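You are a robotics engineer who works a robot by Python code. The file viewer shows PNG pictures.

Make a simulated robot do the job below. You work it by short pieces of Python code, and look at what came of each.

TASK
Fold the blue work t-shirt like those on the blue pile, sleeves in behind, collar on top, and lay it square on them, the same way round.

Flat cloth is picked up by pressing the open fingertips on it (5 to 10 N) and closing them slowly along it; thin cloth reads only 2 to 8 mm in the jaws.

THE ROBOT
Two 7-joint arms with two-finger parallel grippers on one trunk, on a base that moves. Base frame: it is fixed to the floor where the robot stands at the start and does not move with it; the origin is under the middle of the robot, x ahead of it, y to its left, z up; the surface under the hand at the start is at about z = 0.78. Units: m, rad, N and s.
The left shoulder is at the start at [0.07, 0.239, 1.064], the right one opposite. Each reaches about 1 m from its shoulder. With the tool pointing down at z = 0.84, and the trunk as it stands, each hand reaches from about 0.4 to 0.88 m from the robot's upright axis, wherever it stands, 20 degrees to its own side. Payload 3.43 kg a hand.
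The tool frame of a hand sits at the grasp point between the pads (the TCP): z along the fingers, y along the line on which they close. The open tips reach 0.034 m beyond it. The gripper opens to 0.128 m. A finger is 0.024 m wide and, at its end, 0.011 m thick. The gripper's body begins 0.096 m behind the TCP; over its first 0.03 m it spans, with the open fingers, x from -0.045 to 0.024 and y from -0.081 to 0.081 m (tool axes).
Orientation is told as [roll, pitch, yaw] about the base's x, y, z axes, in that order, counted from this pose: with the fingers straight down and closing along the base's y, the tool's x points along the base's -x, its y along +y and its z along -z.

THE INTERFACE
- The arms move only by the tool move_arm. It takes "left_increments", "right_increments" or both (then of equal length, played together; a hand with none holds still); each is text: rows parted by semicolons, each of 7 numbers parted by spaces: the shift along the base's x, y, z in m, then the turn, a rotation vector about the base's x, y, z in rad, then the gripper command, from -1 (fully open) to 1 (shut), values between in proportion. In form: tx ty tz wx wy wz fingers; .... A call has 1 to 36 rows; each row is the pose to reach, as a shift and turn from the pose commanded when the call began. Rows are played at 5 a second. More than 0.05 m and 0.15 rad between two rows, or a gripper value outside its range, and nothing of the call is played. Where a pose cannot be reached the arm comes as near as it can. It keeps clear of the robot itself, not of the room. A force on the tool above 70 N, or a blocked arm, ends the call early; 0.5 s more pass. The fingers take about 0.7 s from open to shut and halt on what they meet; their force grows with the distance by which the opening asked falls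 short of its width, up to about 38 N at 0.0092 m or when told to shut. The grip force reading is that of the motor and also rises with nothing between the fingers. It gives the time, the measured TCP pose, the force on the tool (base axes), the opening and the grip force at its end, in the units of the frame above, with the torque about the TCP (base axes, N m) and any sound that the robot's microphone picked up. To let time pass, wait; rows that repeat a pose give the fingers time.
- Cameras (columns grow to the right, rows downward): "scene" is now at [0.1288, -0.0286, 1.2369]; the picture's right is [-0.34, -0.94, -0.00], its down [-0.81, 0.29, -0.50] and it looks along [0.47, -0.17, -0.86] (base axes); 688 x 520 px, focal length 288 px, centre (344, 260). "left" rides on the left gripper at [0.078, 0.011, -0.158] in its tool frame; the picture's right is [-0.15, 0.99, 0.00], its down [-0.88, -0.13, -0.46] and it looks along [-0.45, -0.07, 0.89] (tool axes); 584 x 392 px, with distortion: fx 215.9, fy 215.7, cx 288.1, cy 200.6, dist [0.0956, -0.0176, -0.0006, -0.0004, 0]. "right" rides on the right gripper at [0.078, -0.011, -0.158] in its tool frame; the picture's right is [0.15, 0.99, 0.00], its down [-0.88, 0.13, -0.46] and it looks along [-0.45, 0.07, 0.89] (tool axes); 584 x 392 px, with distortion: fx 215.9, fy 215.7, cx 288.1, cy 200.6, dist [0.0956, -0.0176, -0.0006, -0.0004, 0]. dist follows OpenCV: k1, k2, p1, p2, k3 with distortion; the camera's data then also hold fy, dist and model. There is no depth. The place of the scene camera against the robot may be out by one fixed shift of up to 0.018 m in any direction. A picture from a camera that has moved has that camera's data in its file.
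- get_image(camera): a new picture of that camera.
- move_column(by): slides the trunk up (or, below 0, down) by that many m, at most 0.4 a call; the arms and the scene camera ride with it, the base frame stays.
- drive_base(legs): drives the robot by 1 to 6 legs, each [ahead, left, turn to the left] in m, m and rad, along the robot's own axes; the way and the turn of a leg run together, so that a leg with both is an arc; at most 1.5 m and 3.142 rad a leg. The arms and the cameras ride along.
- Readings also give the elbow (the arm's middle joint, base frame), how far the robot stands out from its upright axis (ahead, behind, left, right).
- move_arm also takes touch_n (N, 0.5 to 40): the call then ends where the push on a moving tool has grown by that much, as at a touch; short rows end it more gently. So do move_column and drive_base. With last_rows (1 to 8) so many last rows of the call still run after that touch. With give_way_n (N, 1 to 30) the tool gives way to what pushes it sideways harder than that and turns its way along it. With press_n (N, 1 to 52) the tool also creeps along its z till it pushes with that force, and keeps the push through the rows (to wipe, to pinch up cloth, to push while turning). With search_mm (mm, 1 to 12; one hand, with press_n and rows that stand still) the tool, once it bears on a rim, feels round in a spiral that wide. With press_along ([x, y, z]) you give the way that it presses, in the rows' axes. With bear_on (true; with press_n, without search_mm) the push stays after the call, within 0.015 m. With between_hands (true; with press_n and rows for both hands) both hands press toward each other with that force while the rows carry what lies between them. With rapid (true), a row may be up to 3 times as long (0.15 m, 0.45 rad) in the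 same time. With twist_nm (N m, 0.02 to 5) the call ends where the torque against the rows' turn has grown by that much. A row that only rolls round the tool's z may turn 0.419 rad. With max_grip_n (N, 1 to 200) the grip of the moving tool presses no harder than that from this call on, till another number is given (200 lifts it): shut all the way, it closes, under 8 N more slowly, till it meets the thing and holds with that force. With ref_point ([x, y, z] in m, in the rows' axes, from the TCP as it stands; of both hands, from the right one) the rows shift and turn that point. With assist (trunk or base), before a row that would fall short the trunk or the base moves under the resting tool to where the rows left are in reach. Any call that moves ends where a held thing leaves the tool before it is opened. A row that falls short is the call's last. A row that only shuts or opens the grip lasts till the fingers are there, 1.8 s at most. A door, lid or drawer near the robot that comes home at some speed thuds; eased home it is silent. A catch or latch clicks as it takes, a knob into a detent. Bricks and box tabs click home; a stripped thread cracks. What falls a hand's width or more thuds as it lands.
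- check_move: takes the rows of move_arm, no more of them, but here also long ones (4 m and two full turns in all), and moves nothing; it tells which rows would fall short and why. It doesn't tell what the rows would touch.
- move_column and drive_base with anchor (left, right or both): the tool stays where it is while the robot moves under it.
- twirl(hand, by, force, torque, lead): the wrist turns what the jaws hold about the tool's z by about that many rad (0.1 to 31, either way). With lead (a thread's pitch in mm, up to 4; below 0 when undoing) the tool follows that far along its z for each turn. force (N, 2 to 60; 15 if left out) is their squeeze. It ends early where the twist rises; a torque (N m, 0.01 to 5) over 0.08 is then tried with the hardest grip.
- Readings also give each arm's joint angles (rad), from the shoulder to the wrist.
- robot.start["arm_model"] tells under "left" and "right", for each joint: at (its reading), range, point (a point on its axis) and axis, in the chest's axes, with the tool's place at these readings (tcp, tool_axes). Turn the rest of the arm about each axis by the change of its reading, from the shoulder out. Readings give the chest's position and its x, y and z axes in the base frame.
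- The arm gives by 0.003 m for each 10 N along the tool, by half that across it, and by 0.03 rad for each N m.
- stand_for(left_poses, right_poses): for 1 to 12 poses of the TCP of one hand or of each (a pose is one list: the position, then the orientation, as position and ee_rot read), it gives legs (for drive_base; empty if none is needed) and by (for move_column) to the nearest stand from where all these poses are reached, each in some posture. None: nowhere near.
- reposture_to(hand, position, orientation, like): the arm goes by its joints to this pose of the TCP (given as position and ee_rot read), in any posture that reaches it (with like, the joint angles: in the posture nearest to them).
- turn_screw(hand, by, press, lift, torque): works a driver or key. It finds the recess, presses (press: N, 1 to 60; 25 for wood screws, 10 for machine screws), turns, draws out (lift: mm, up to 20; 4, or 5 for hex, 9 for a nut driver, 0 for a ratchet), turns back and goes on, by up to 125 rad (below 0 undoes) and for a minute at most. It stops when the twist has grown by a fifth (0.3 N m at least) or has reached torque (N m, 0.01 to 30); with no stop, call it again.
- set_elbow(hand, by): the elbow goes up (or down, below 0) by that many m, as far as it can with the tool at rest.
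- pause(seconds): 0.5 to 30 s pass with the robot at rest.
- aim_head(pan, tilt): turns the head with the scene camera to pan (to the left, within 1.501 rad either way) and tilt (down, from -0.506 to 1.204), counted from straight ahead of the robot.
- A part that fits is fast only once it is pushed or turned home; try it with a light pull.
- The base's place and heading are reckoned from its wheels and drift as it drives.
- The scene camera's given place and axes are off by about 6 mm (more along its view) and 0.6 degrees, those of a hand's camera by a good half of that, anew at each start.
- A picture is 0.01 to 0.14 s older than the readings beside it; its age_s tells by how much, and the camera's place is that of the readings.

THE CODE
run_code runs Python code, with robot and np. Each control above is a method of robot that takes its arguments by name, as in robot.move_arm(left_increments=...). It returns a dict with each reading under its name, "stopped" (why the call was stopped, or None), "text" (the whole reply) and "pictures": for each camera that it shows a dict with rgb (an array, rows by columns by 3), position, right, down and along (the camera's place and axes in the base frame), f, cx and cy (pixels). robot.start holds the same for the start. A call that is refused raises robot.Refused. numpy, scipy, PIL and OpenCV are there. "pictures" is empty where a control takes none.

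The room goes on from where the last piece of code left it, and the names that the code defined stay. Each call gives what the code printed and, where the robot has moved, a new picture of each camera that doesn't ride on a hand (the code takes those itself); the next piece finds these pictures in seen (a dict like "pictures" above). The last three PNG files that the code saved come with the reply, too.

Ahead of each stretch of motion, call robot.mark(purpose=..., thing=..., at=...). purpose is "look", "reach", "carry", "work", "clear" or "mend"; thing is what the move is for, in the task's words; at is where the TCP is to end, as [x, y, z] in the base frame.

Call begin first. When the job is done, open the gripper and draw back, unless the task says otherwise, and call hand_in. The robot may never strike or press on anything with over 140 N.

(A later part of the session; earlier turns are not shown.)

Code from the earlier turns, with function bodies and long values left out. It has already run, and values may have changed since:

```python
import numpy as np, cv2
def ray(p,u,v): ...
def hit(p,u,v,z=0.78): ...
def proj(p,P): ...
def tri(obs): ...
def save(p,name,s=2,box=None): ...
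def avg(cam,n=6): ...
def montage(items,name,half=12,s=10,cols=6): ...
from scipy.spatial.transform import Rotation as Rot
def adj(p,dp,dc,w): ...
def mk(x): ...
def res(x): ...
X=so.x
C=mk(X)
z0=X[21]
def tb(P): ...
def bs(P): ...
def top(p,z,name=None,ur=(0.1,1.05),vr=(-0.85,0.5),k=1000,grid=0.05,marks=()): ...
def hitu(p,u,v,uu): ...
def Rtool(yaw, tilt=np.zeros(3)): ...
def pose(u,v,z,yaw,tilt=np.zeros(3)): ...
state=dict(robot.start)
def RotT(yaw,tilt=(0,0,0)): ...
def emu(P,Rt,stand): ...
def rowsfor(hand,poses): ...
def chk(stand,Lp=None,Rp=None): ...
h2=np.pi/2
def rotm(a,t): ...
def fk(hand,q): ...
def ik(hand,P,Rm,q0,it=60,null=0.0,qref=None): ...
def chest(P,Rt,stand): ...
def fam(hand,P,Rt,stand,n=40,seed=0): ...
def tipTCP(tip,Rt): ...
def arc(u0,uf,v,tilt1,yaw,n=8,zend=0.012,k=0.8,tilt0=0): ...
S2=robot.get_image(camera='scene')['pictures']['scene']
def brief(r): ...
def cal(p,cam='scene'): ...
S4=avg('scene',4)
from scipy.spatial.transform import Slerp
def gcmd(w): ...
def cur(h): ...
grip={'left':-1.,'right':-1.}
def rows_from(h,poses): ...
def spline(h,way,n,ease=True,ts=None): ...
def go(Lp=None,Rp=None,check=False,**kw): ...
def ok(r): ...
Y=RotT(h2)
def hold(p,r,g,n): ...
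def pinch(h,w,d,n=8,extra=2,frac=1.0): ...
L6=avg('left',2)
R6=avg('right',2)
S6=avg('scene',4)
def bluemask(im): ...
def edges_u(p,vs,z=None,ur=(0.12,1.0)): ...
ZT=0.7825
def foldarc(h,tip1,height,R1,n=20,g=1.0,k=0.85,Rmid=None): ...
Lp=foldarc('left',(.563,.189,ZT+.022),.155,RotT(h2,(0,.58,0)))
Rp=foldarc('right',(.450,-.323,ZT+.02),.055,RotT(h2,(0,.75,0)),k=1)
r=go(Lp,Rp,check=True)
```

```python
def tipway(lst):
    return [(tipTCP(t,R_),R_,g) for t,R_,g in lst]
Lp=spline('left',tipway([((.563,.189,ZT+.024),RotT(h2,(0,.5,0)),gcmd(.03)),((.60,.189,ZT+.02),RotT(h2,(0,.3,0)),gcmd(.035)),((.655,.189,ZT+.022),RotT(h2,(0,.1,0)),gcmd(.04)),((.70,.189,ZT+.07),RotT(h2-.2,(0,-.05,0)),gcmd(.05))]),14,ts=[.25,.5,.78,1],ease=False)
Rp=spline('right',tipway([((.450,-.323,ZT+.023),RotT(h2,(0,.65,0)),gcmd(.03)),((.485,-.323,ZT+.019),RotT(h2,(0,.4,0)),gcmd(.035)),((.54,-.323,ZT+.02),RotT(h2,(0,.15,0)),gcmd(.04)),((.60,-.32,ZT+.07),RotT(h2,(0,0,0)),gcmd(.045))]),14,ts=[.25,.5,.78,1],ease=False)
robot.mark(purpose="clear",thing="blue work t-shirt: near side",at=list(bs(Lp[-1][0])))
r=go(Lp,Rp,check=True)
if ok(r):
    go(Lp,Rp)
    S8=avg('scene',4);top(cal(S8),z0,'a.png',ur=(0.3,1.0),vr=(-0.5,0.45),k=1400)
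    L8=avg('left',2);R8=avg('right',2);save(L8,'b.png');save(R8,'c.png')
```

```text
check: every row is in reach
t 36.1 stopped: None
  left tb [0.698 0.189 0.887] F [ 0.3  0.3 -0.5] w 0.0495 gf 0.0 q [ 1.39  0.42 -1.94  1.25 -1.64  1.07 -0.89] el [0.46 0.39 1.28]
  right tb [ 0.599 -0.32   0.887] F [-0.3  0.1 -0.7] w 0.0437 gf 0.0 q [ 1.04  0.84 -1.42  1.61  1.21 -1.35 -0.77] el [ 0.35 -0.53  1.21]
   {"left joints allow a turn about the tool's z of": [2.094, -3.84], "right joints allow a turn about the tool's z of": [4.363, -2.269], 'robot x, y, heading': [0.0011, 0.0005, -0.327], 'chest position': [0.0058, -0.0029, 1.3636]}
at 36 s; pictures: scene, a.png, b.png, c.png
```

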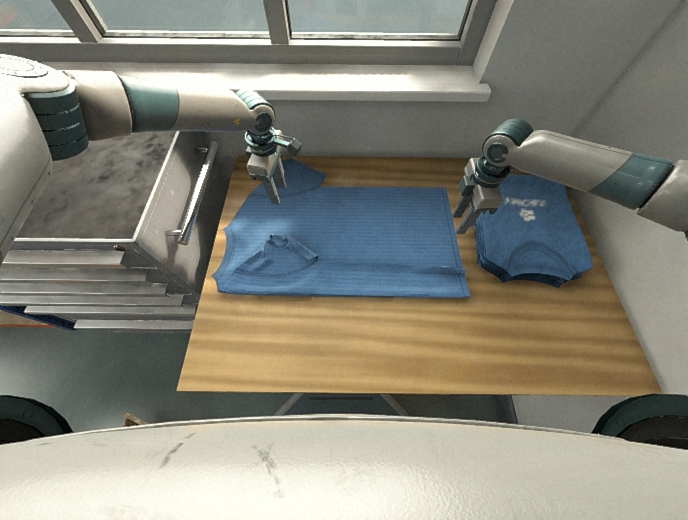

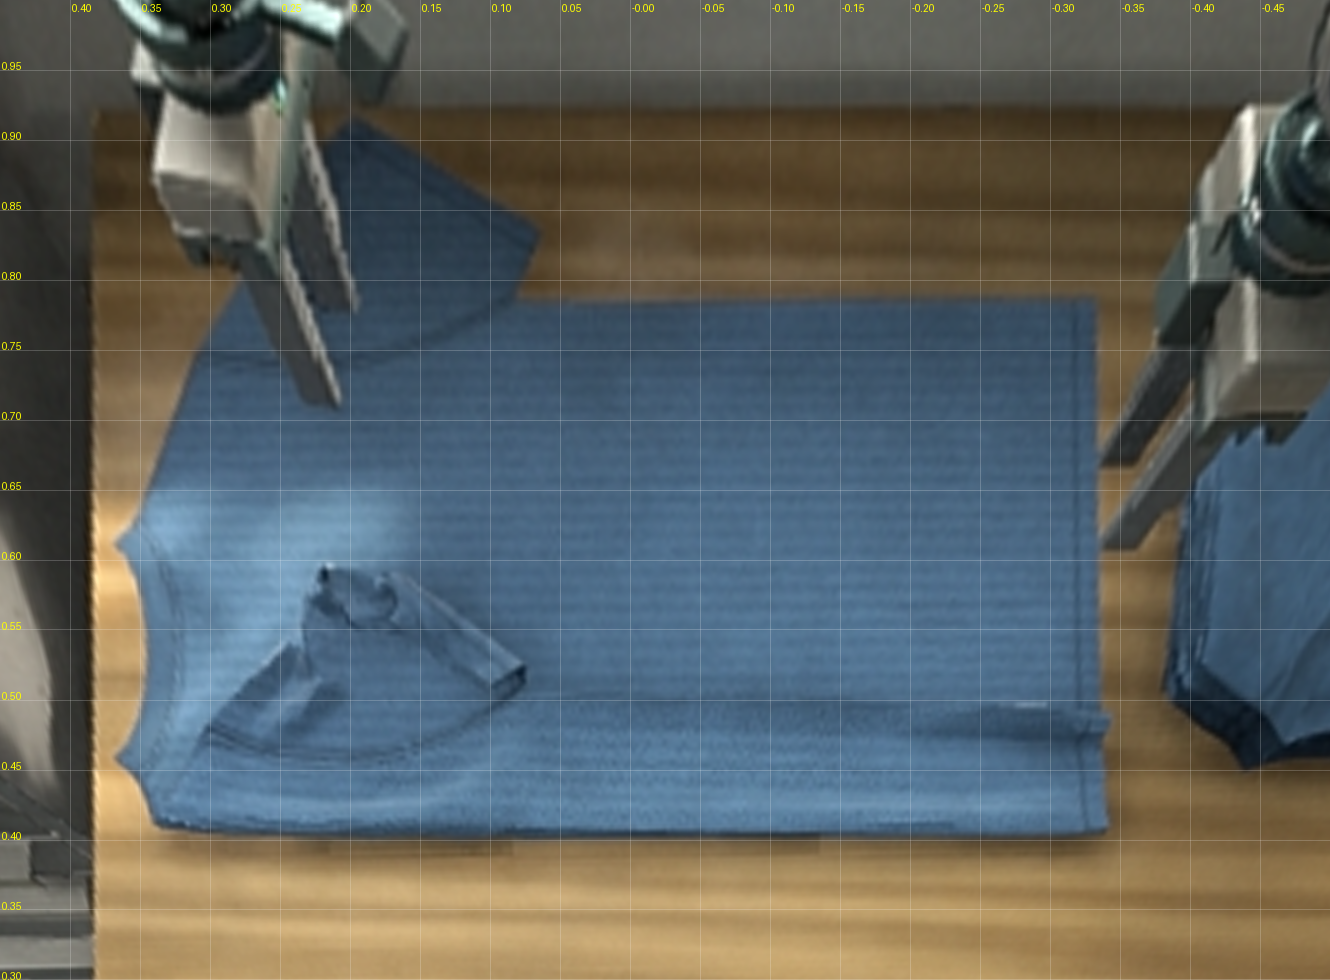

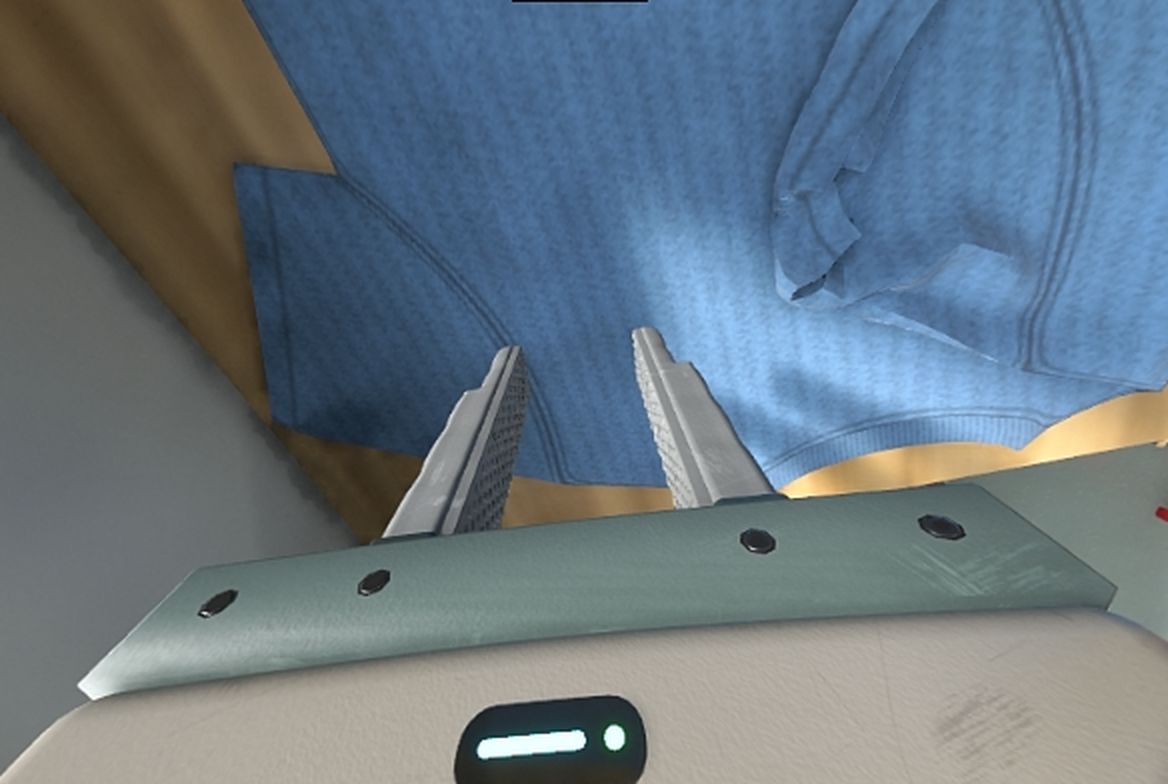

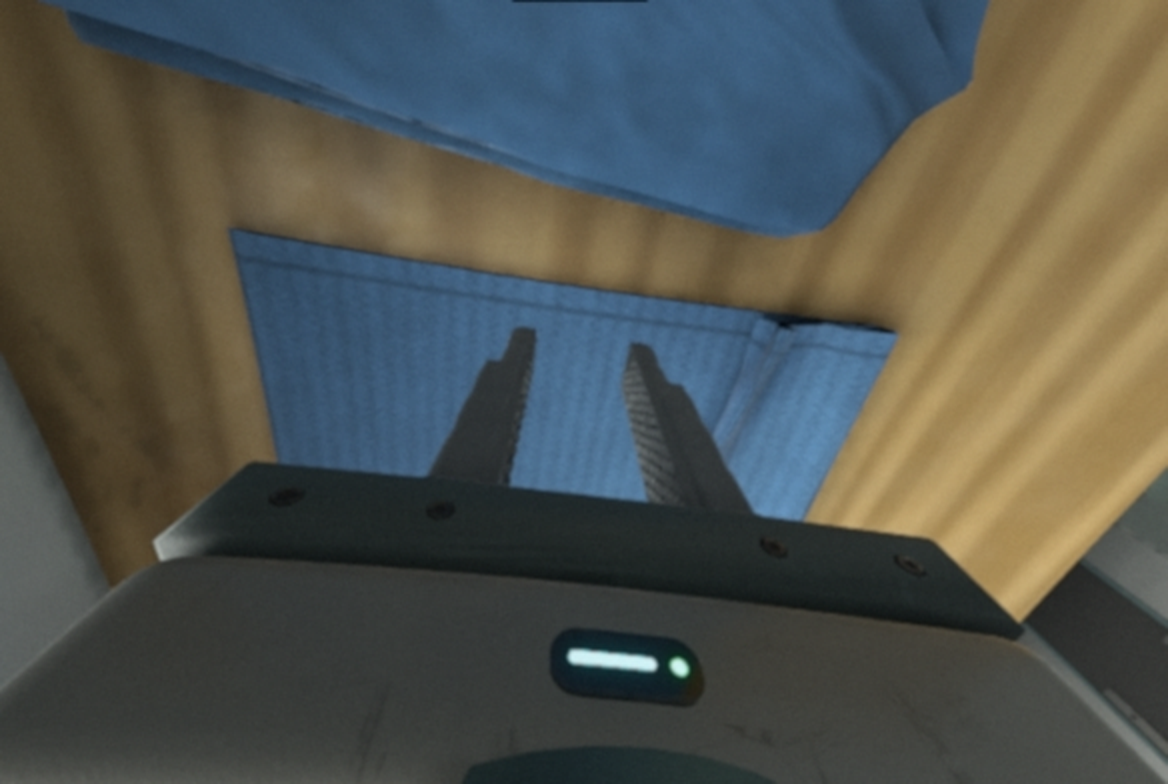

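```python
C4=cal(S4);C2=adj(S2,X[0:3],X[3:6],X[6:9])
save(S4,'a.png',8,(440,55,600,185))
save(S2,'b.png',6,(270,320,450,440))
save(S4,'c.png',8,(110,95,260,290))
```

```text
at 36 s; pictures: a.png, b.png, c.png
```

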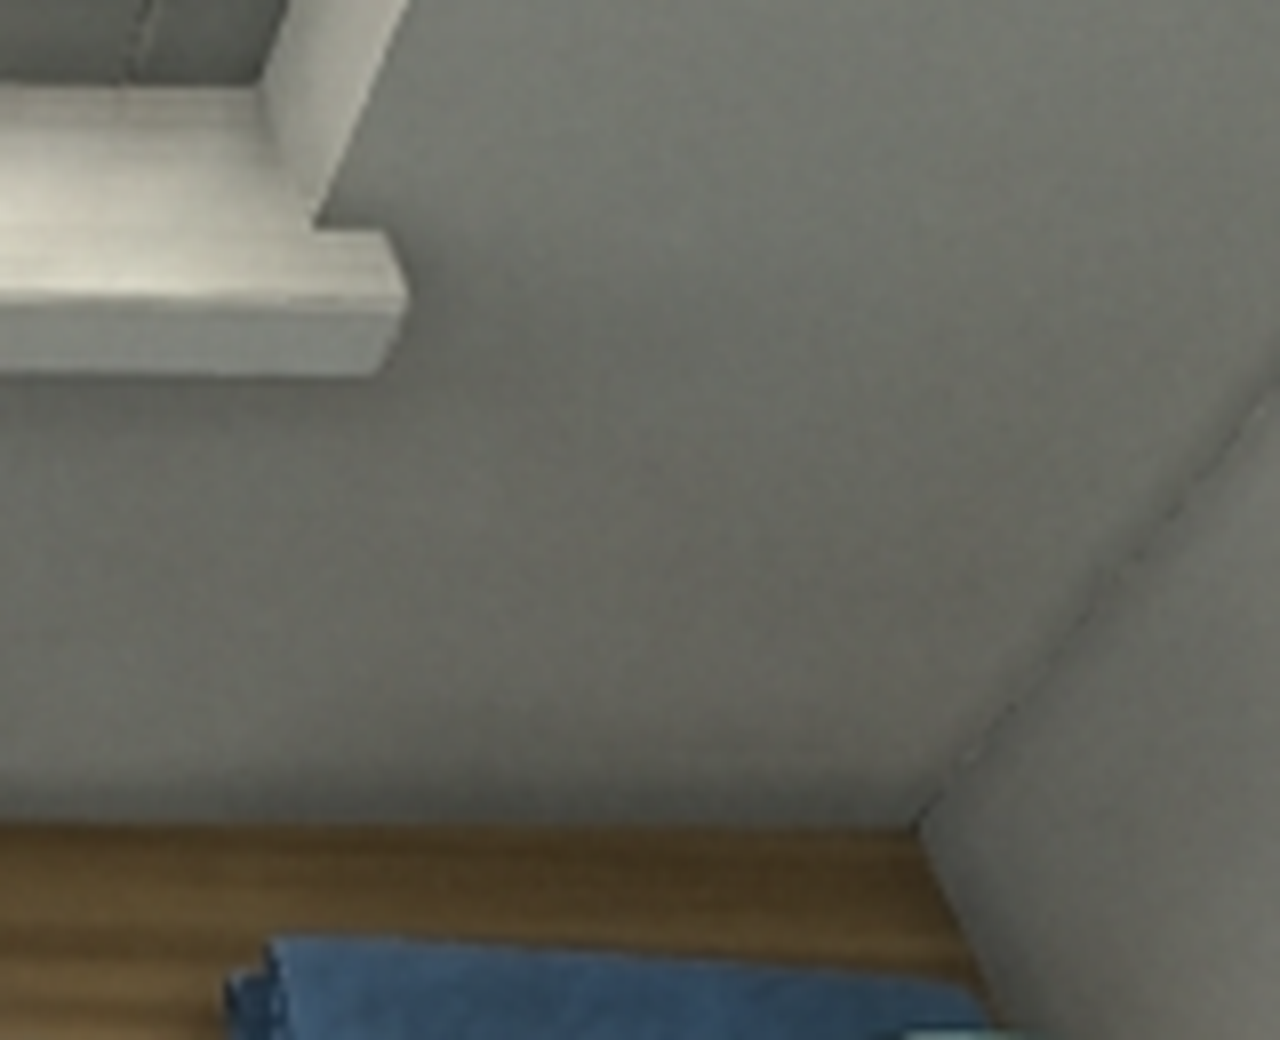

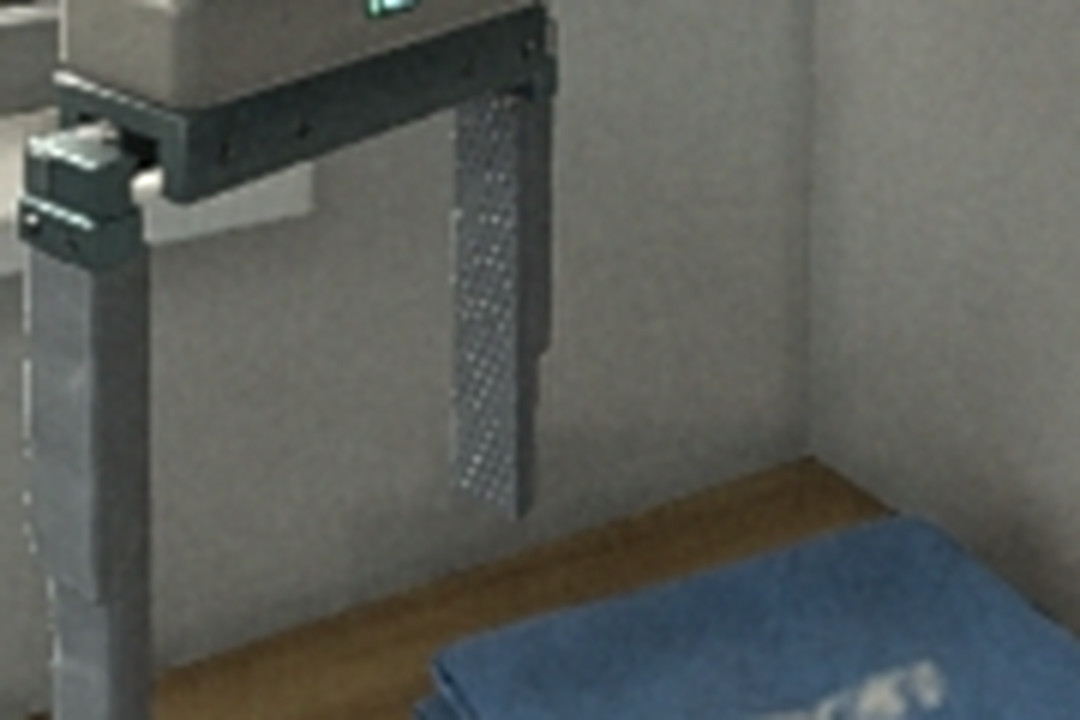

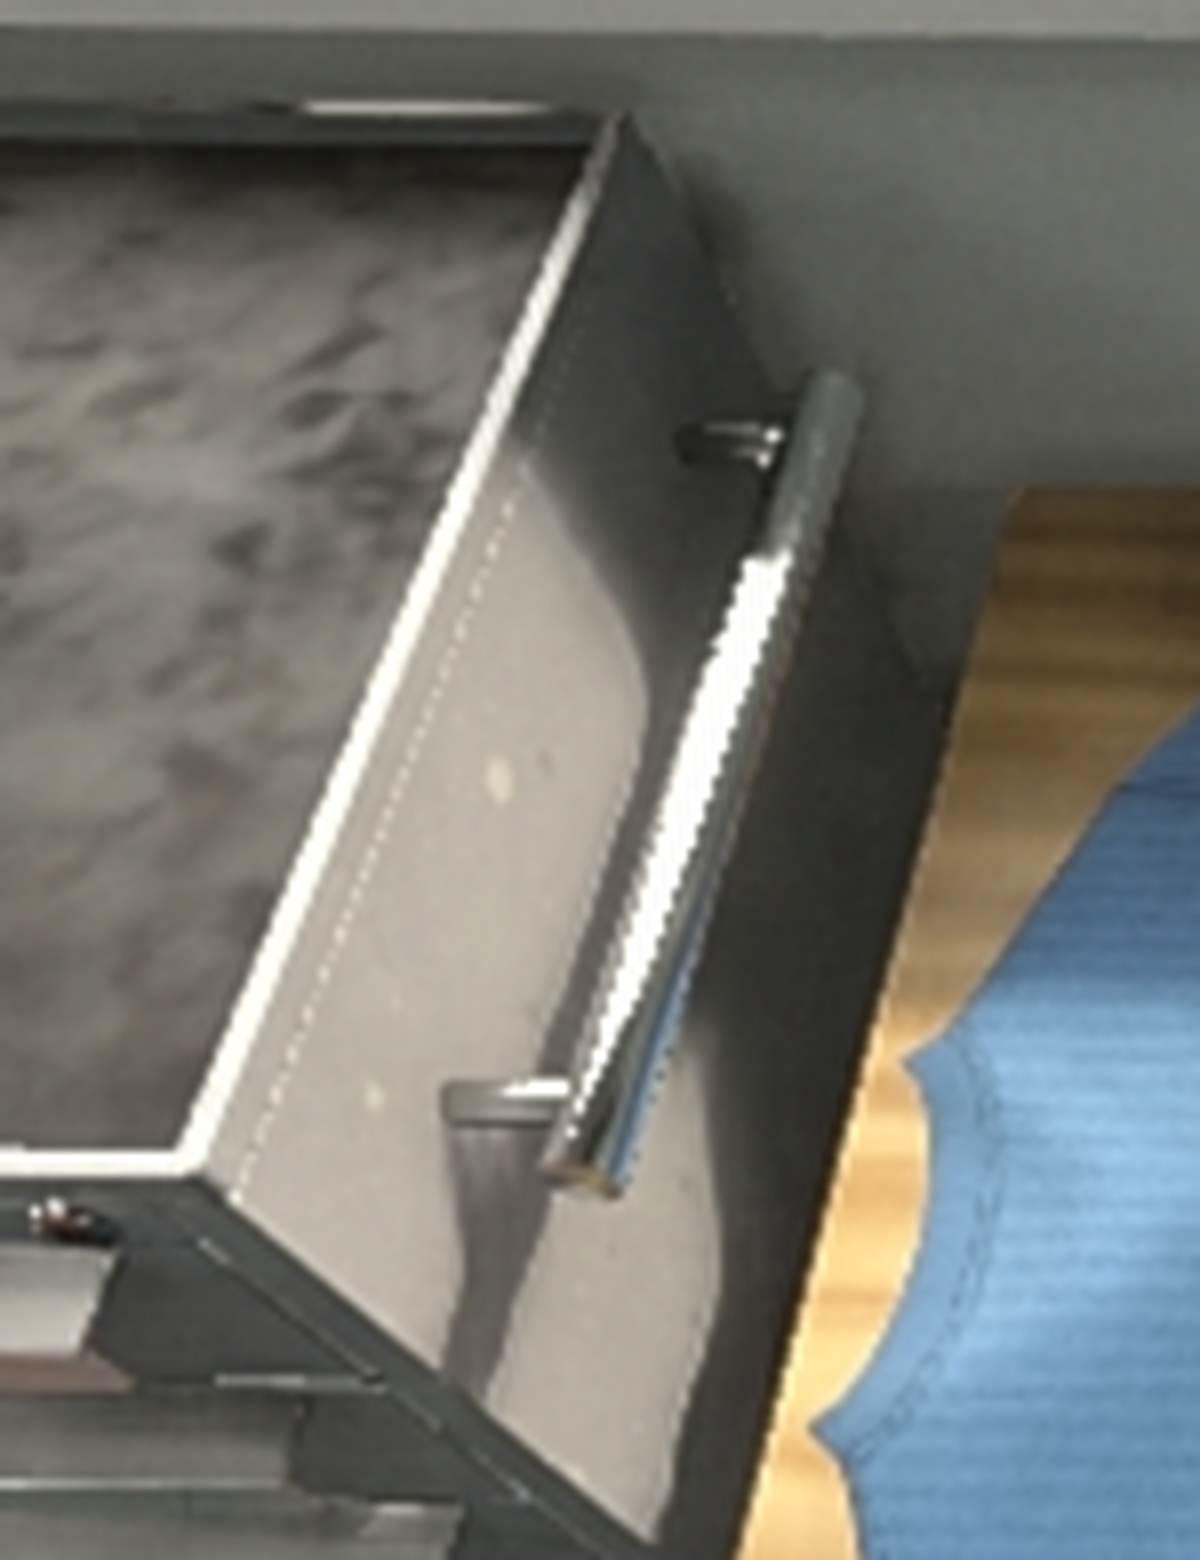

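```python
for n,o in dict(sillback=[(C['S1'],220+432/8,50+8/8),(C4,440+385/8,55+230/8)],sillfront=[(C['S1'],220+492/8,50+42/8),(C4,440+409/8,55+300/8)],sillbot=[(C['S1'],220+498/8,50+142/8),(C4,440+373/8,55+376/8),(C2,270+313/6,320+212/6)],
  tFR=[(C['S'],621,85.5),(C4,440+918/8,55+828/8),(C2,270+812/6,320+455/6)],
  handle=[(C['S'],205/2,326/2),(C4,110+585/8,95+1178/8)],handleF=[(C['S'],335/2,112/2),(C4,110+838/8,95+385/8)],corner=[(C['S'],5/2,290/2),(C4,110+195/8,95+1170/8)]).items():
    P,e=tri(o);print(n,tb(P),e)
```

```text
sillback [ 0.943 -0.397  1.03 ] [array([-0.9,  0.2]), array([0.9, 0.1])]
sillfront [ 0.906 -0.398  1.028] [array([-1.1,  0.3]), array([1.1, 0.1])]
sillbot [ 0.902 -0.397  1.002] [array([0.1, 0.6]), array([1.3, 0.5]), array([-1.3, -0.5])]
tFR [ 0.924 -0.738  0.781] [array([-0.6,  0.2]), array([1. , 0.8]), array([-1. , -0.6])]
handle [0.505 0.404 0.887] [array([-2.6,  1.1]), array([ 1.5, -0.9])]
handleF [0.878 0.415 0.873] [array([-0.5,  0.1]), array([ 0.4, -0.1])]
corner [0.466 0.473 0.954] [array([-1.8,  0.8]), array([ 0.9, -0.6])]
at 36 s; pictures: none, as the robot has not moved
```

```python
def emu(P,Rt,stand):
    ub,vb,th,h=stand
    Rb=Rot.from_euler('z',th)
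    p=Rb.inv().apply(np.array(P)-[ub,vb,h]);r=Rb.inv()*Rt
    x,y,hd=state['robot x, y, heading'];Rc=Rot.from_euler('z',hd)
    return Rc.apply(p)+[x,y,state['chest position'][2]-1.0635],Rc*r
aS=np.array([.85,-.53,0]);aS/=np.linalg.norm(aS)
RL0=RotT(1.013,aS*0.45)
aE=np.array([.85,.53,0]);aE/=np.linalg.norm(aE)
RL1=RotT(2.0,np.cross([0,0,1],-aE)*0.8)
RR1=RotT(h2,(0,-.85,0))
def T_(tip,R_): return (tipTCP(tip,R_),R_)
def mid(a,b,s=.5): return Slerp([0,1],Rot.concatenate([a,b]))(s)
for stand in [(0.13,-0.03,0.15,0.3),(0.13,-0.03,0.05,0.3),(0.10,-0.03,0.15,0.22)]:
    print(stand)
    Lp=[T_((.865,.175,.82),RL0),T_((.865,.175,.785),RL0),T_((.69,.185,.94),mid(RL0,RL1)),T_((.528,.185,.815),RL1),T_((.46,.15,.82),mid(RL1,RotT(1.5),.6))]
    Rp=[T_((.758,-.32,.82),Y),T_((.758,-.32,.785),Y),T_((.684,-.32,.84),mid(Y,RR1)),T_((.632,-.32,.803),RR1),T_((.56,-.32,.82),Y)]
    print(chk(stand,Lp,Rp)['text'])
    for lean in (0.15,0.3):
        H=RotT(0,(0,-lean,0))
        Lp=[T_((.45,.25,.86),RotT(.7)),T_((.44,.31,.82),H),T_((.44,.31,.79),H),T_((.44,.15,.95),H),T_((.44,.02,1.05),H),T_((.44,-.13,.95),H),T_((.44,-.28,.81),H),T_((.44,-.33,.81),H),T_((.44,0,.83),H)]
        Rp=[T_((.62,-.1,.86),RotT(.7)),T_((.645,.31,.82),H),T_((.645,.31,.79),H),T_((.645,.15,.95),H),T_((.645,.02,1.05),H),T_((.645,-.13,.95),H),T_((.645,-.28,.81),H),T_((.645,-.33,.81),H),T_((.645,0,.83),H)]
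        print(' half',lean,chk(stand,Lp,Rp)['text'])
```

```text
(0.13, -0.03, 0.15, 0.3)
every row is in reach
 half 0.15 left hand would fall short: row 4, 5, 6, 7, 8, 9 (row 4: joint 4 at its end (1 is at the shoulder); short by 0.08 m and 0.0 rad; another posture of the arm reaches the last pose; with assist the robot looks for a place from which the rows are in reach)
right hand would fall short: row 2, 3 (row 2: joint 2 at its end (1 is at the shoulder); short by 0.011 m and 0.017 rad; another posture of the arm reaches the last pose; with assist the robot looks for a place from which the rows are in reach)
 half 0.3 left hand would fall short: row 4, 5, 6, 7, 8, 9 (row 4: joint 4 at its end (1 is at the shoulder); short by 0.122 m and 0.0 rad; another posture of the arm reaches the last pose; with assist the robot looks for a place from which the rows are in reach)
right hand would fall short: row 2, 3 (row 2: the arm would meet the robot's body; short by 0.012 m and 0.017 rad; another posture of the arm reaches the last pose; with assist the robot looks for a place from which the rows are in reach)
(0.13, -0.03, 0.05, 0.3)
every row is in reach
 half 0.15 left hand would fall short: row 4, 5, 6, 7, 8, 9 (row 4: joint 4 at its end (1 is at the shoulder); short by 0.114 m and 0.0 rad; another posture of the arm reaches the last pose; with assist the robot looks for a place from which the rows are in reach)
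right hand would fall short: row 2, 3, 4 (row 2: the arm would meet the robot's body; short by 0.069 m and 0.122 rad; another posture of the arm reaches the last pose; with assist the robot looks for a place from which the rows are in reach)
 half 0.3 left hand would fall short: row 4, 5, 6, 7, 8, 9 (row 4: joint 4 at its end (1 is at the shoulder); short by 0.144 m and 0.0 rad; another posture of the arm reaches the last pose; with assist the robot looks for a place from which the rows are in reach)
right hand would fall short: row 2, 3, 4 (row 2: the arm would meet the robot's body; short by 0.069 m and 0.122 rad; another posture of the arm reaches the last pose; with assist the robot looks for a place from which the rows are in reach)
(0.1, -0.03, 0.15, 0.22)
every row is in reach
 half 0.15 left hand would fall short: row 4, 5, 6, 7, 8, 9 (row 4: joint 4 at its end (1 is at the shoulder); short by 0.131 m and 0.0 rad; another posture of the arm reaches the last pose; with assist the robot looks for a place from which the rows are in reach)
right hand would fall short: row 3 (row 3: the arm would meet the robot's body; short by 0.019 m and 0.0 rad; another posture of the arm reaches the last pose; with assist the robot looks for a place from which the rows are in reach)
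 half 0.3 left hand would fall short: row 4, 5, 6, 7, 8, 9 (row 4: joint 4 at its end (1 is at the shoulder); short by 0.182 m and 0.0 rad; another posture of the arm reaches the last pose; with assist the robot looks for a place from which the rows are in reach)
at 36 s; pictures: scene
```

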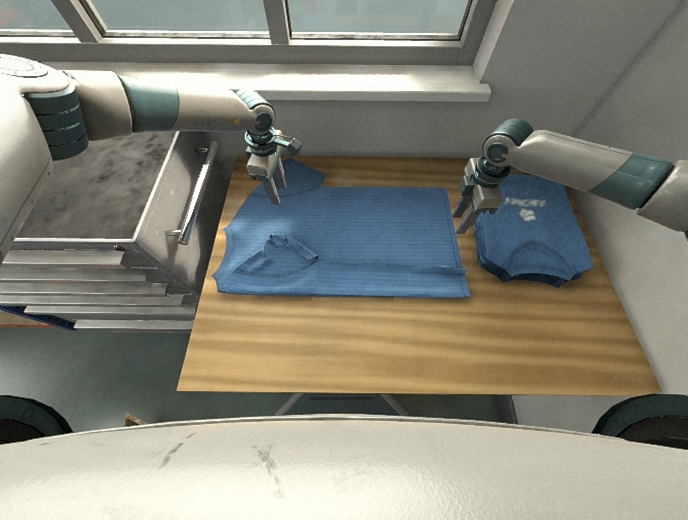

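```python
import time,re
def halfpath(u,R_,R2=None,v0=.30):
    R2=R2 or R_
    return [T_((u,v0,.83),R_),T_((u,v0,.79),R_),T_((u,.16,.94),R_),T_((u,.02,1.04),mid(R_,R2)),T_((u,-.13,.94),R2),T_((u,-.26,.81),R2),T_((u,-.32,.81),R2),T_((u,0,.82),R_)]
def summ(t):
    return ' | '.join(m.group(1)+': '+m.group(2)+' '+m.group(3) for m in re.finditer(r'(left|right) hand would fall short: row ([\d, ]+) \(([^;]*;[^;]*)',t)) or t
t0=time.time()
for stand in [(0.0,0,0.15,0.25),(0.0,0,0.3,0.25),(0.03,0,0.3,0.3),(0.06,0,0.3,0.35),(0.06,-.03,0.2,0.35),(0.1,-.03,0.2,0.39)]:
    for ln,lf in [(0,0.3),(0,0.5),(-.2,0.2)]:
        Lp=[T_((.45,.25,.86),RotT(.7))]+halfpath(.44,RotT(0,(0,-ln,0)))
        Rp=[T_((.62,-.1,.86),RotT(.7))]+halfpath(.645,RotT(0,(0,-lf,0)))
        print(stand,ln,lf,summ(chk(stand,Lp,Rp)['text']))
print(time.time()-t0)
```

```text
(0.0, 0, 0.15, 0.25) 0 0.3 left: 7, 8, 9 row 7: the arm would meet the robot's body; short by 0.056 m and 0.0 rad
(0.0, 0, 0.15, 0.25) 0 0.5 left: 4, 7, 8, 9 row 4: the arm would meet the other arm; short by 0.204 m and 0.0 rad | right: 2, 3, 4, 9 row 2: the arm would meet the other arm; short by 0.02 m and 0.035 rad
(0.0, 0, 0.15, 0.25) -0.2 0.2 left: 3, 7, 8, 9 row 3: the arm would meet the other arm; short by 0.022 m and 0.0 rad | right: 3 row 3: the arm would meet the robot's body; short by 0.031 m and 0.0 rad
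(0.0, 0, 0.3, 0.25) 0 0.3 left: 7, 8, 9 row 7: the arm would meet the robot's body; short by 0.132 m and 0.0 rad
(0.0, 0, 0.3, 0.25) 0 0.5 left: 4, 7, 8, 9 row 4: the arm would meet the other arm; short by 0.203 m and 0.0 rad | right: 2, 3, 4, 9 row 2: the arm would meet the other arm; short by 0.02 m and 0.035 rad
(0.0, 0, 0.3, 0.25) -0.2 0.2 left: 7, 8, 9 row 7: the arm would meet the robot's body; short by 0.144 m and 0.0 rad
(0.03, 0, 0.3, 0.3) 0 0.3 left: 7, 8, 9 row 7: the arm would meet the robot's body; short by 0.144 m and 0.0 rad
(0.03, 0, 0.3, 0.3) 0 0.5 left: 4, 7, 8, 9 row 4: the arm would meet the other arm; short by 0.203 m and 0.0 rad | right: 2, 3, 4, 9 row 2: the arm would meet the other arm; short by 0.02 m and 0.035 rad
(0.03, 0, 0.3, 0.3) -0.2 0.2 left: 7, 8, 9 row 7: the arm would meet the robot's body; short by 0.149 m and 0.0 rad
(0.06, 0, 0.3, 0.35) 0 0.3 left: 7, 8, 9 row 7: the arm would meet the robot's body; short by 0.145 m and 0.0 rad
(0.06, 0, 0.3, 0.35) 0 0.5 left: 4, 7, 8, 9 row 4: the arm would meet the other arm; short by 0.201 m and 0.0 rad | right: 2, 3, 4, 9 row 2: the arm would meet the other arm; short by 0.02 m and 0.035 rad
(0.06, 0, 0.3, 0.35) -0.2 0.2 left: 7, 8, 9 row 7: the arm would meet the robot's body; short by 0.154 m and 0.0 rad
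(0.06, -0.03, 0.2, 0.35) 0 0.3 left: 7, 8, 9 row 7: the arm would meet the robot's body; short by 0.058 m and 0.0 rad | right: 2, 3 row 2: the arm would meet the robot's body; short by 0.018 m and 0.035 rad
(0.06, -0.03, 0.2, 0.35) 0 0.5 left: 4, 7, 8, 9 row 4: the arm would meet the other arm; short by 0.201 m and 0.0 rad | right: 2, 3, 4, 9 row 2: the arm would meet the robot's body; short by 0.02 m and 0.035 rad
(0.06, -0.03, 0.2, 0.35) -0.2 0.2 left: 3, 7, 8, 9 row 3: the arm would meet the other arm; short by 0.022 m and 0.0 rad | right: 2, 3 row 2: the arm would meet the robot's body; short by 0.022 m and 0.035 rad
(0.1, -0.03, 0.2, 0.39) 0 0.3 left: 7, 8, 9 row 7: the arm would meet the robot's body; short by 0.063 m and 0.0 rad | right: 2, 3, 4 row 2: the arm would meet the robot's body; short by 0.031 m and 0.052 rad
(0.1, -0.03, 0.2, 0.39) 0 0.5 left: 4, 8, 9 row 4: the arm would meet the other arm; short by 0.205 m and 0.0 rad | right: 2, 3, 9 row 2: the arm would meet the robot's body; short by 0.034 m and 0.07 rad
(0.1, -0.03, 0.2, 0.39) -0.2 0.2 left: 4, 5, 6, 7, 8, 9 row 4: the arm would meet the other arm; short by 0.201 m and 0.0 rad | right: 2, 3, 4 row 2: the arm would meet the robot's body; short by 0.032 m and 0.052 rad
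20.058326721191406
at 36 s; pictures: scene
```

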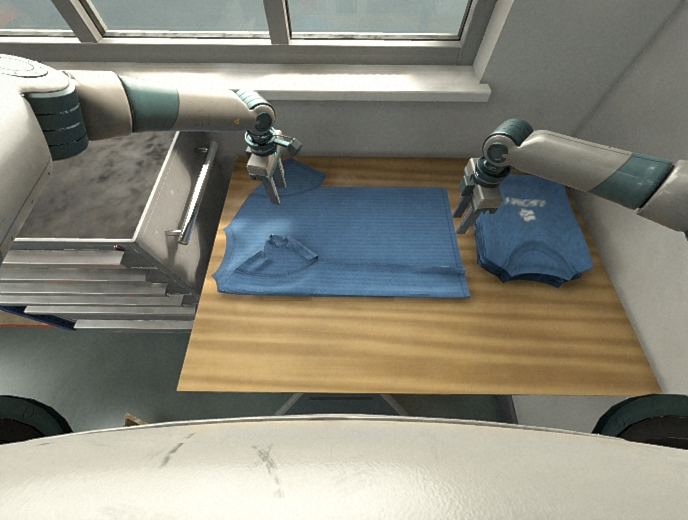

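```python
stand=(0.12,-0.03,0.01,0.3)
Lp=[T_((.865,.175,.82),RL0),T_((.865,.175,.785),RL0),T_((.69,.185,.94),mid(RL0,RL1)),T_((.528,.185,.815),RL1),T_((.46,.15,.82),mid(RL1,RotT(1.5),.6))]
Rp=[T_((.758,-.32,.82),Y),T_((.758,-.32,.785),Y),T_((.684,-.32,.84),mid(Y,RR1)),T_((.632,-.32,.803),RR1),T_((.56,-.32,.82),Y)]
r=chk(stand,Lp,Rp);print(r['text'])
if ok(r):
    robot.mark(purpose="reach",thing="blue work t-shirt: far sleeve and hem corner",at=list(bs(Lp[1][0])))
    brief(robot.drive_base(legs=[[0.11,-0.03,0]]))
    S9=avg('scene',3);L9=avg('left',3);R9=avg('right',3)
    top(cal(S9),z0,'a.png',ur=(0.3,1.0),vr=(-0.8,0.45),k=1100)
    top(cal(L9,'left'),z0,'b.png',ur=(0.6,1.0),vr=(-0.05,0.4),k=2200)
    top(cal(R9,'right'),z0,'c.png',ur=(0.45,0.95),vr=(-0.55,-0.15),k=2000)
```

```text
every row is in reach
t 38.2 stopped: None
  left tb [0.808 0.159 0.888] F [ 0.1  0.7 -0.3] w 0.0495 gf 0.2 q [ 1.39  0.42 -1.94  1.25 -1.64  1.07 -0.89] el [0.57 0.36 1.28]
  right tb [ 0.71  -0.349  0.887] F [ 0.2  0.2 -0.3] w 0.0437 gf 0.0 q [ 1.04  0.84 -1.42  1.62  1.2  -1.35 -0.77] el [ 0.46 -0.56  1.21]
   {'robot x, y, heading': [0.0952, -0.0662, -0.322], 'chest position': [0.1003, -0.0674, 1.3637]}
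at 38 s; pictures: scene, a.png, b.png, c.png
```

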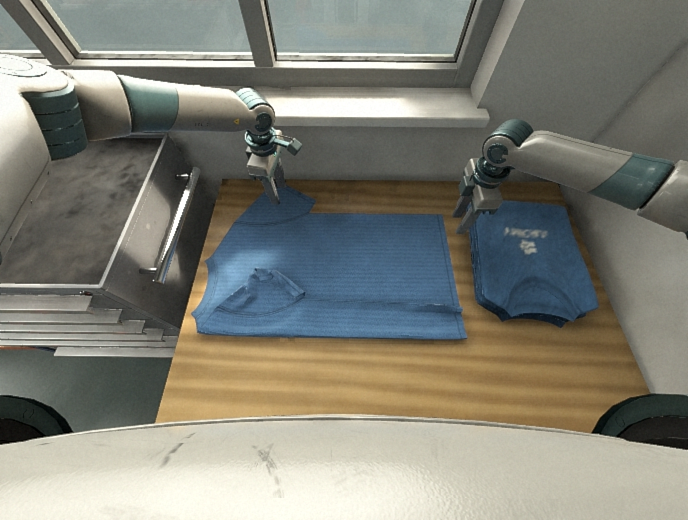

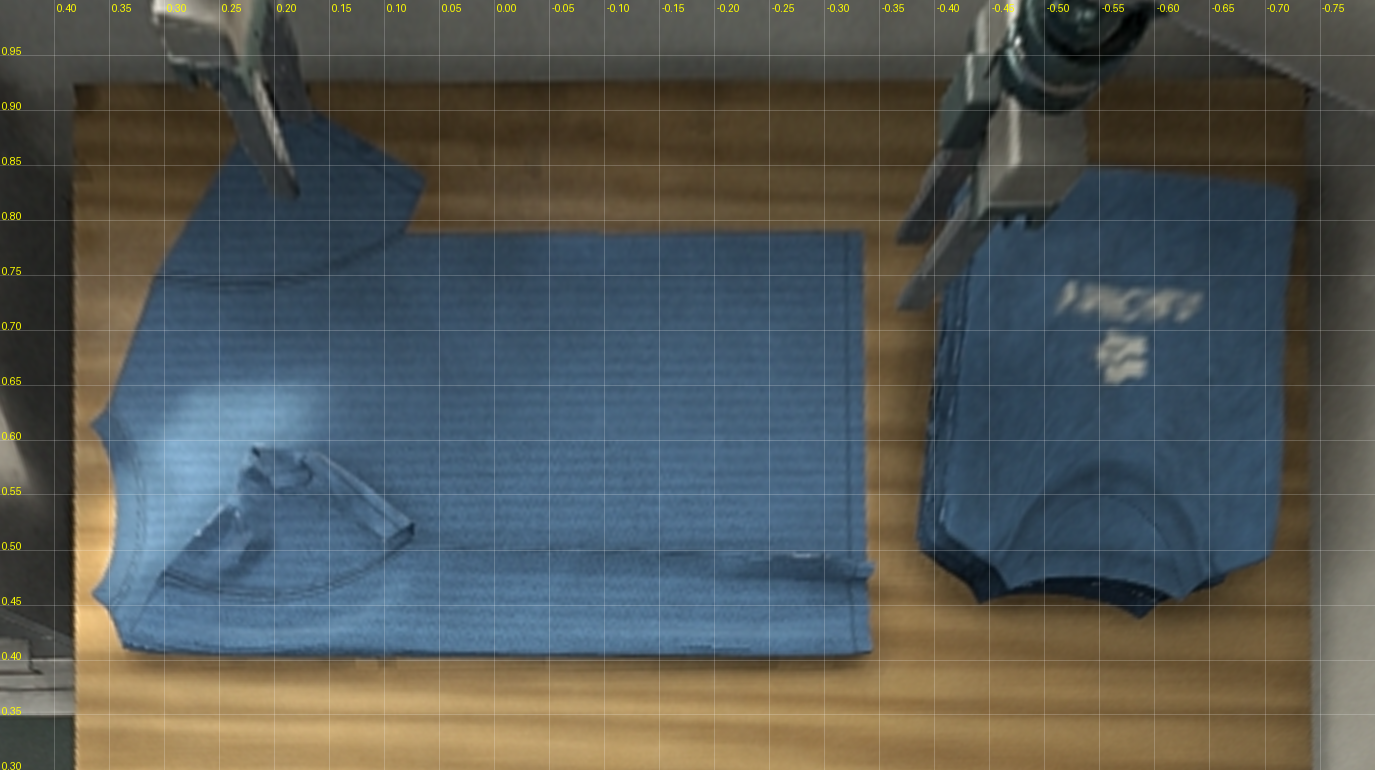

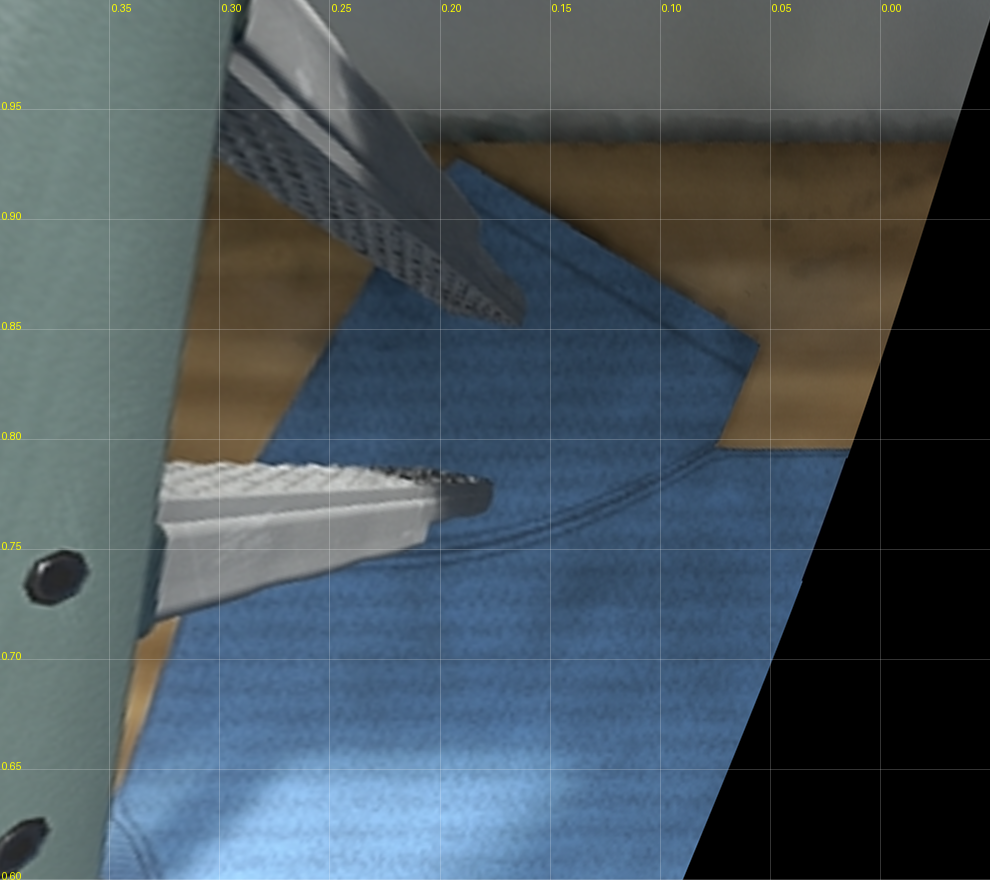

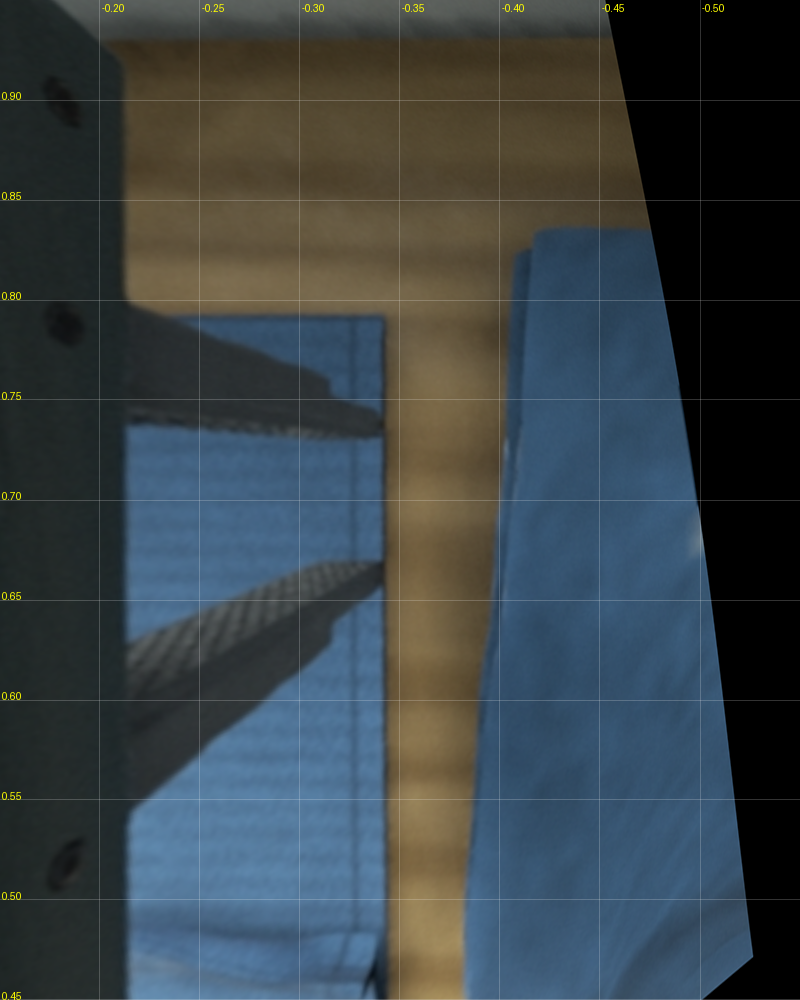

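```python
print(state['time_s'],cur('left')[0],cur('right')[0],grip)
g45=gcmd(.045)
Lp=spline('left',tipway([((.862,.166,ZT+.035),RL0,g45),((.868,.167,ZT+.016),RL0,g45)]),9)
Rp=spline('right',tipway([((.752,-.327,ZT+.03),Y,g45),((.757,-.325,ZT+.011),Y,g45)]),9)
r=go(Lp,Rp,check=True)
if ok(r):
    go(Lp,Rp)
    Lp=hold(Lp[-1][0]-[0,0,.005],RL0,g45,7);Rp=hold(Rp[-1][0]-[0,0,.005],Y,g45,7)
    go(Lp,Rp,press_n=7,press_along=[0,0,-1])
    save(avg('left',2),'a.png');save(avg('right',2),'b.png')
```

```text
38.2 [0.808 0.159 0.888] [ 0.71  -0.349  0.887] {'left': np.float64(0.21875), 'right': np.float64(0.296875)}
check: every row is in reach
t 40.4 stopped: None
  left tb [0.861 0.154 0.828] F [0.9 0.4 0.3] w 0.0464 gf 0.0 q [ 1.32  0.13 -2.14  0.92 -1.9   1.11 -1.06] el [0.59 0.24 1.24]
  right tb [ 0.758 -0.325  0.827] F [ 0.   0.2 -0.1] w 0.0437 gf 0.1 q [ 1.01  0.67 -1.42  1.33  1.18 -1.27 -0.87] el [ 0.49 -0.51  1.18]
   {"left joints allow a turn about the tool's z of": [1.92, -4.189], "right joints allow a turn about the tool's z of": [5.061, -2.094], 'robot x, y, heading': [0.0951, -0.0661, -0.322], 'chest position': [0.1014, -0.0681, 1.3636]}
t 42.0 stopped: None
  left tb [0.86  0.154 0.818] F [-0.8  1.6  7.4] w 0.0437 gf 0.0 q [ 1.29  0.12 -2.14  0.88 -1.91  1.09 -1.07] el [0.59 0.24 1.23]
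  right tb [ 0.757 -0.325  0.817] F [-0.5 -0.6  7.5] w 0.0437 gf 0.1 q [ 0.99  0.66 -1.42  1.31  1.17 -1.25 -0.88] el [ 0.49 -0.5   1.17]
   {"left joints allow a turn about the tool's z of": [1.92, -4.363], "right joints allow a turn about the tool's z of": [5.061, -2.094], 'robot x, y, heading': [0.0951, -0.0661, -0.322], 'chest position': [0.0987, -0.0672, 1.3637]}
at 42 s; pictures: scene, a.png, b.png
```

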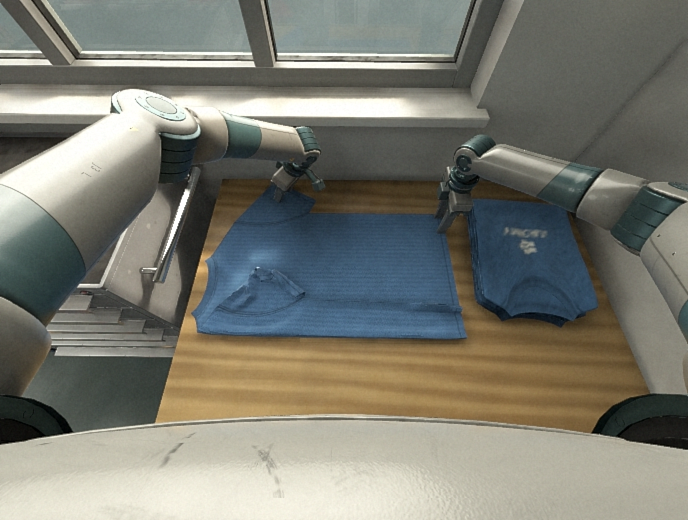

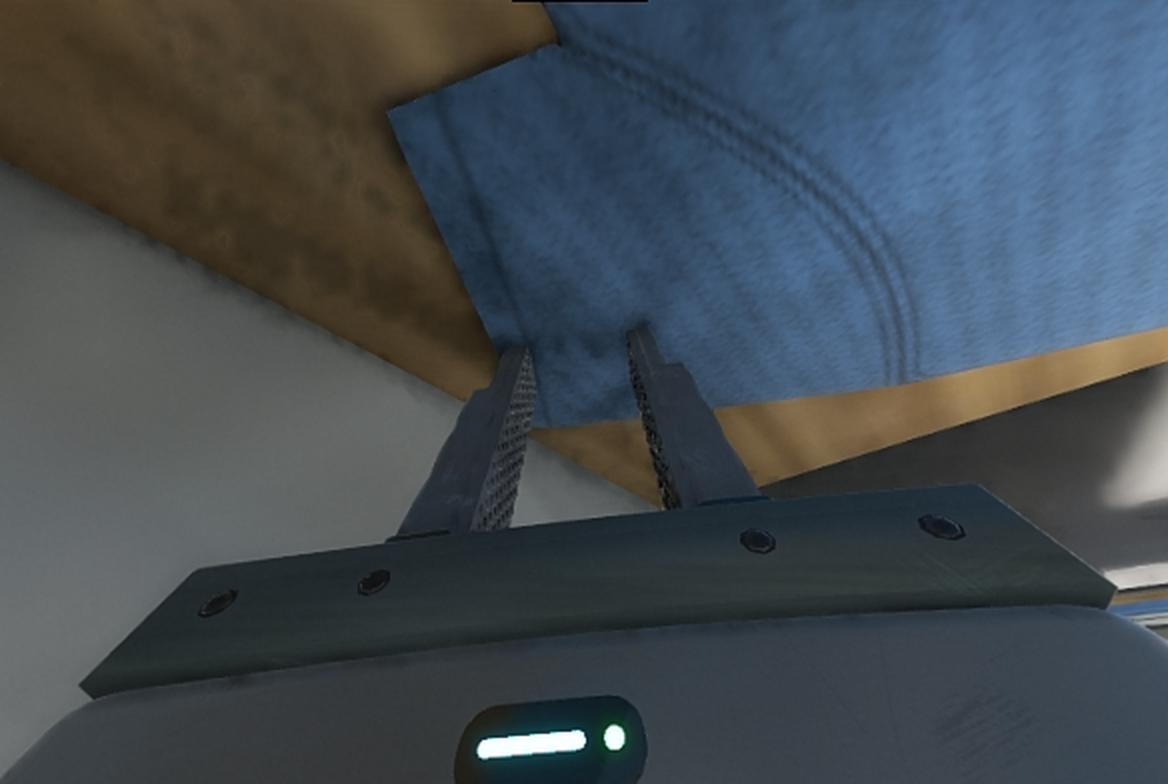

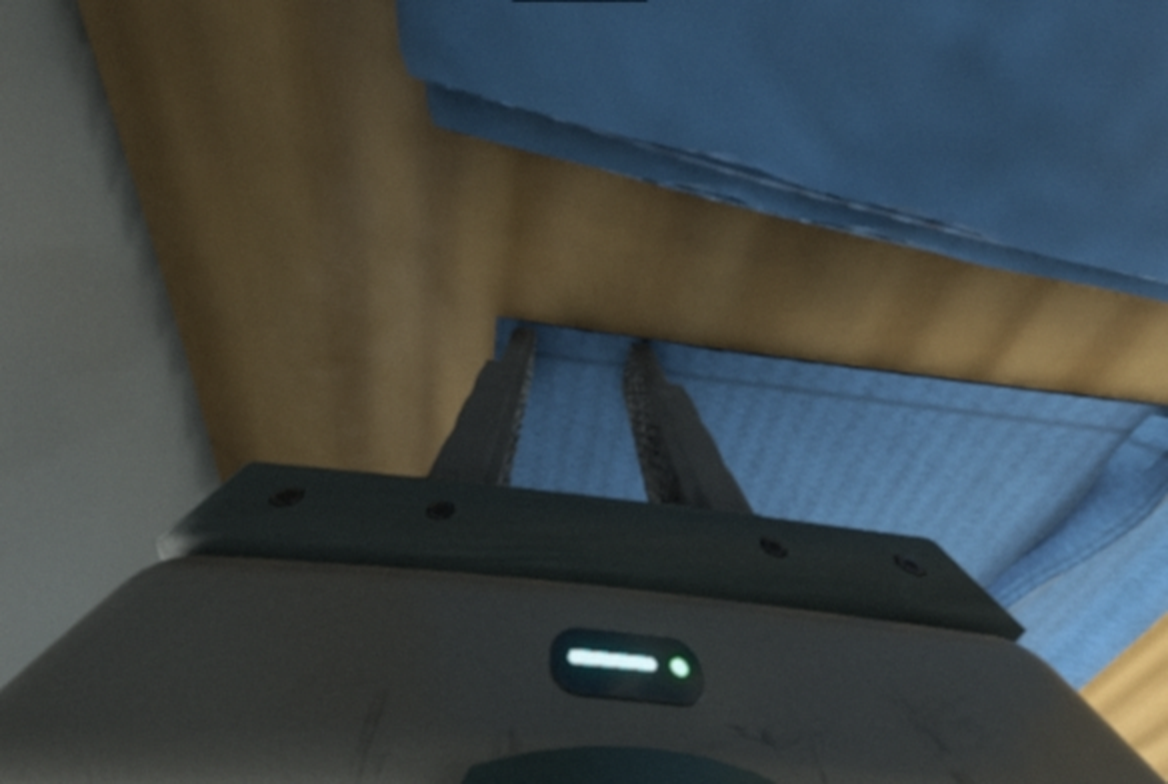

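```python
def pinch(h,w,d,n=8,extra=2,frac=1.0,wend=0.004):
    p,r=cur(h);d=np.array(d,float);out=[]
    for i in range(1,n+2):
        s=min(1,i/n);sg=(i-1)/n
        out.append((p+d*frac*(w-wend)/2*s,r,gcmd(w*(1-sg))))
    return out+[(out[-1][0],r,1.0)]*(extra-1)
r=go(pinch('left',.044,-aS),pinch('right',.044,[-1,0,0]),press_n=7,press_along=[0,0,-1])
S10=avg('scene',3);top(cal(S10),z0,'a.png',ur=(0.3,1.0),vr=(-0.5,0.45),k=1400)
save(avg('left',2),'b.png');save(avg('right',2),'c.png')
for p in(S9,S10): print(edges_u(cal(p),[0.33,0.0,-0.1,-0.2,-0.3],ur=(0.3,0.85)))
```

```text
t 44.7 stopped: None
  left tb [0.844 0.164 0.818] F [ 2.3 -0.7  6.8] w 0.0039 gf 38.0 q [ 1.31  0.17 -2.16  1.01 -1.95  1.09 -0.98] el [0.59 0.26 1.24]
  right tb [ 0.738 -0.325  0.817] F [2.1 0.4 6.1] w 0.0039 gf 38.2 q [ 0.97  0.7  -1.42  1.4   1.15 -1.25 -0.83] el [ 0.48 -0.52  1.17]
   {"left joints allow a turn about the tool's z of": [1.92, -4.363], "right joints allow a turn about the tool's z of": [4.887, -2.269], 'robot x, y, heading': [0.0951, -0.0661, -0.322], 'chest position': [0.0996, -0.0676, 1.3637]}
{0.33: (np.float64(0.411), np.float64(0.69)), 0.0: (np.float64(0.404), np.float64(0.787)), -0.1: (np.float64(0.404), np.float64(0.787)), -0.2: (np.float64(0.404), np.float64(0.788)), -0.3: (np.float64(0.405), np.float64(0.788))}
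{0.33: (np.float64(0.414), np.float64(0.684)), 0.0: (np.float64(0.406), np.float64(0.788)), -0.1: (np.float64(0.405), np.float64(0.786)), -0.2: (np.float64(0.405), np.float64(0.776)), -0.3: (np.float64(0.405), np.float64(0.757))}
at 45 s; pictures: scene, a.png, b.png, c.png
```

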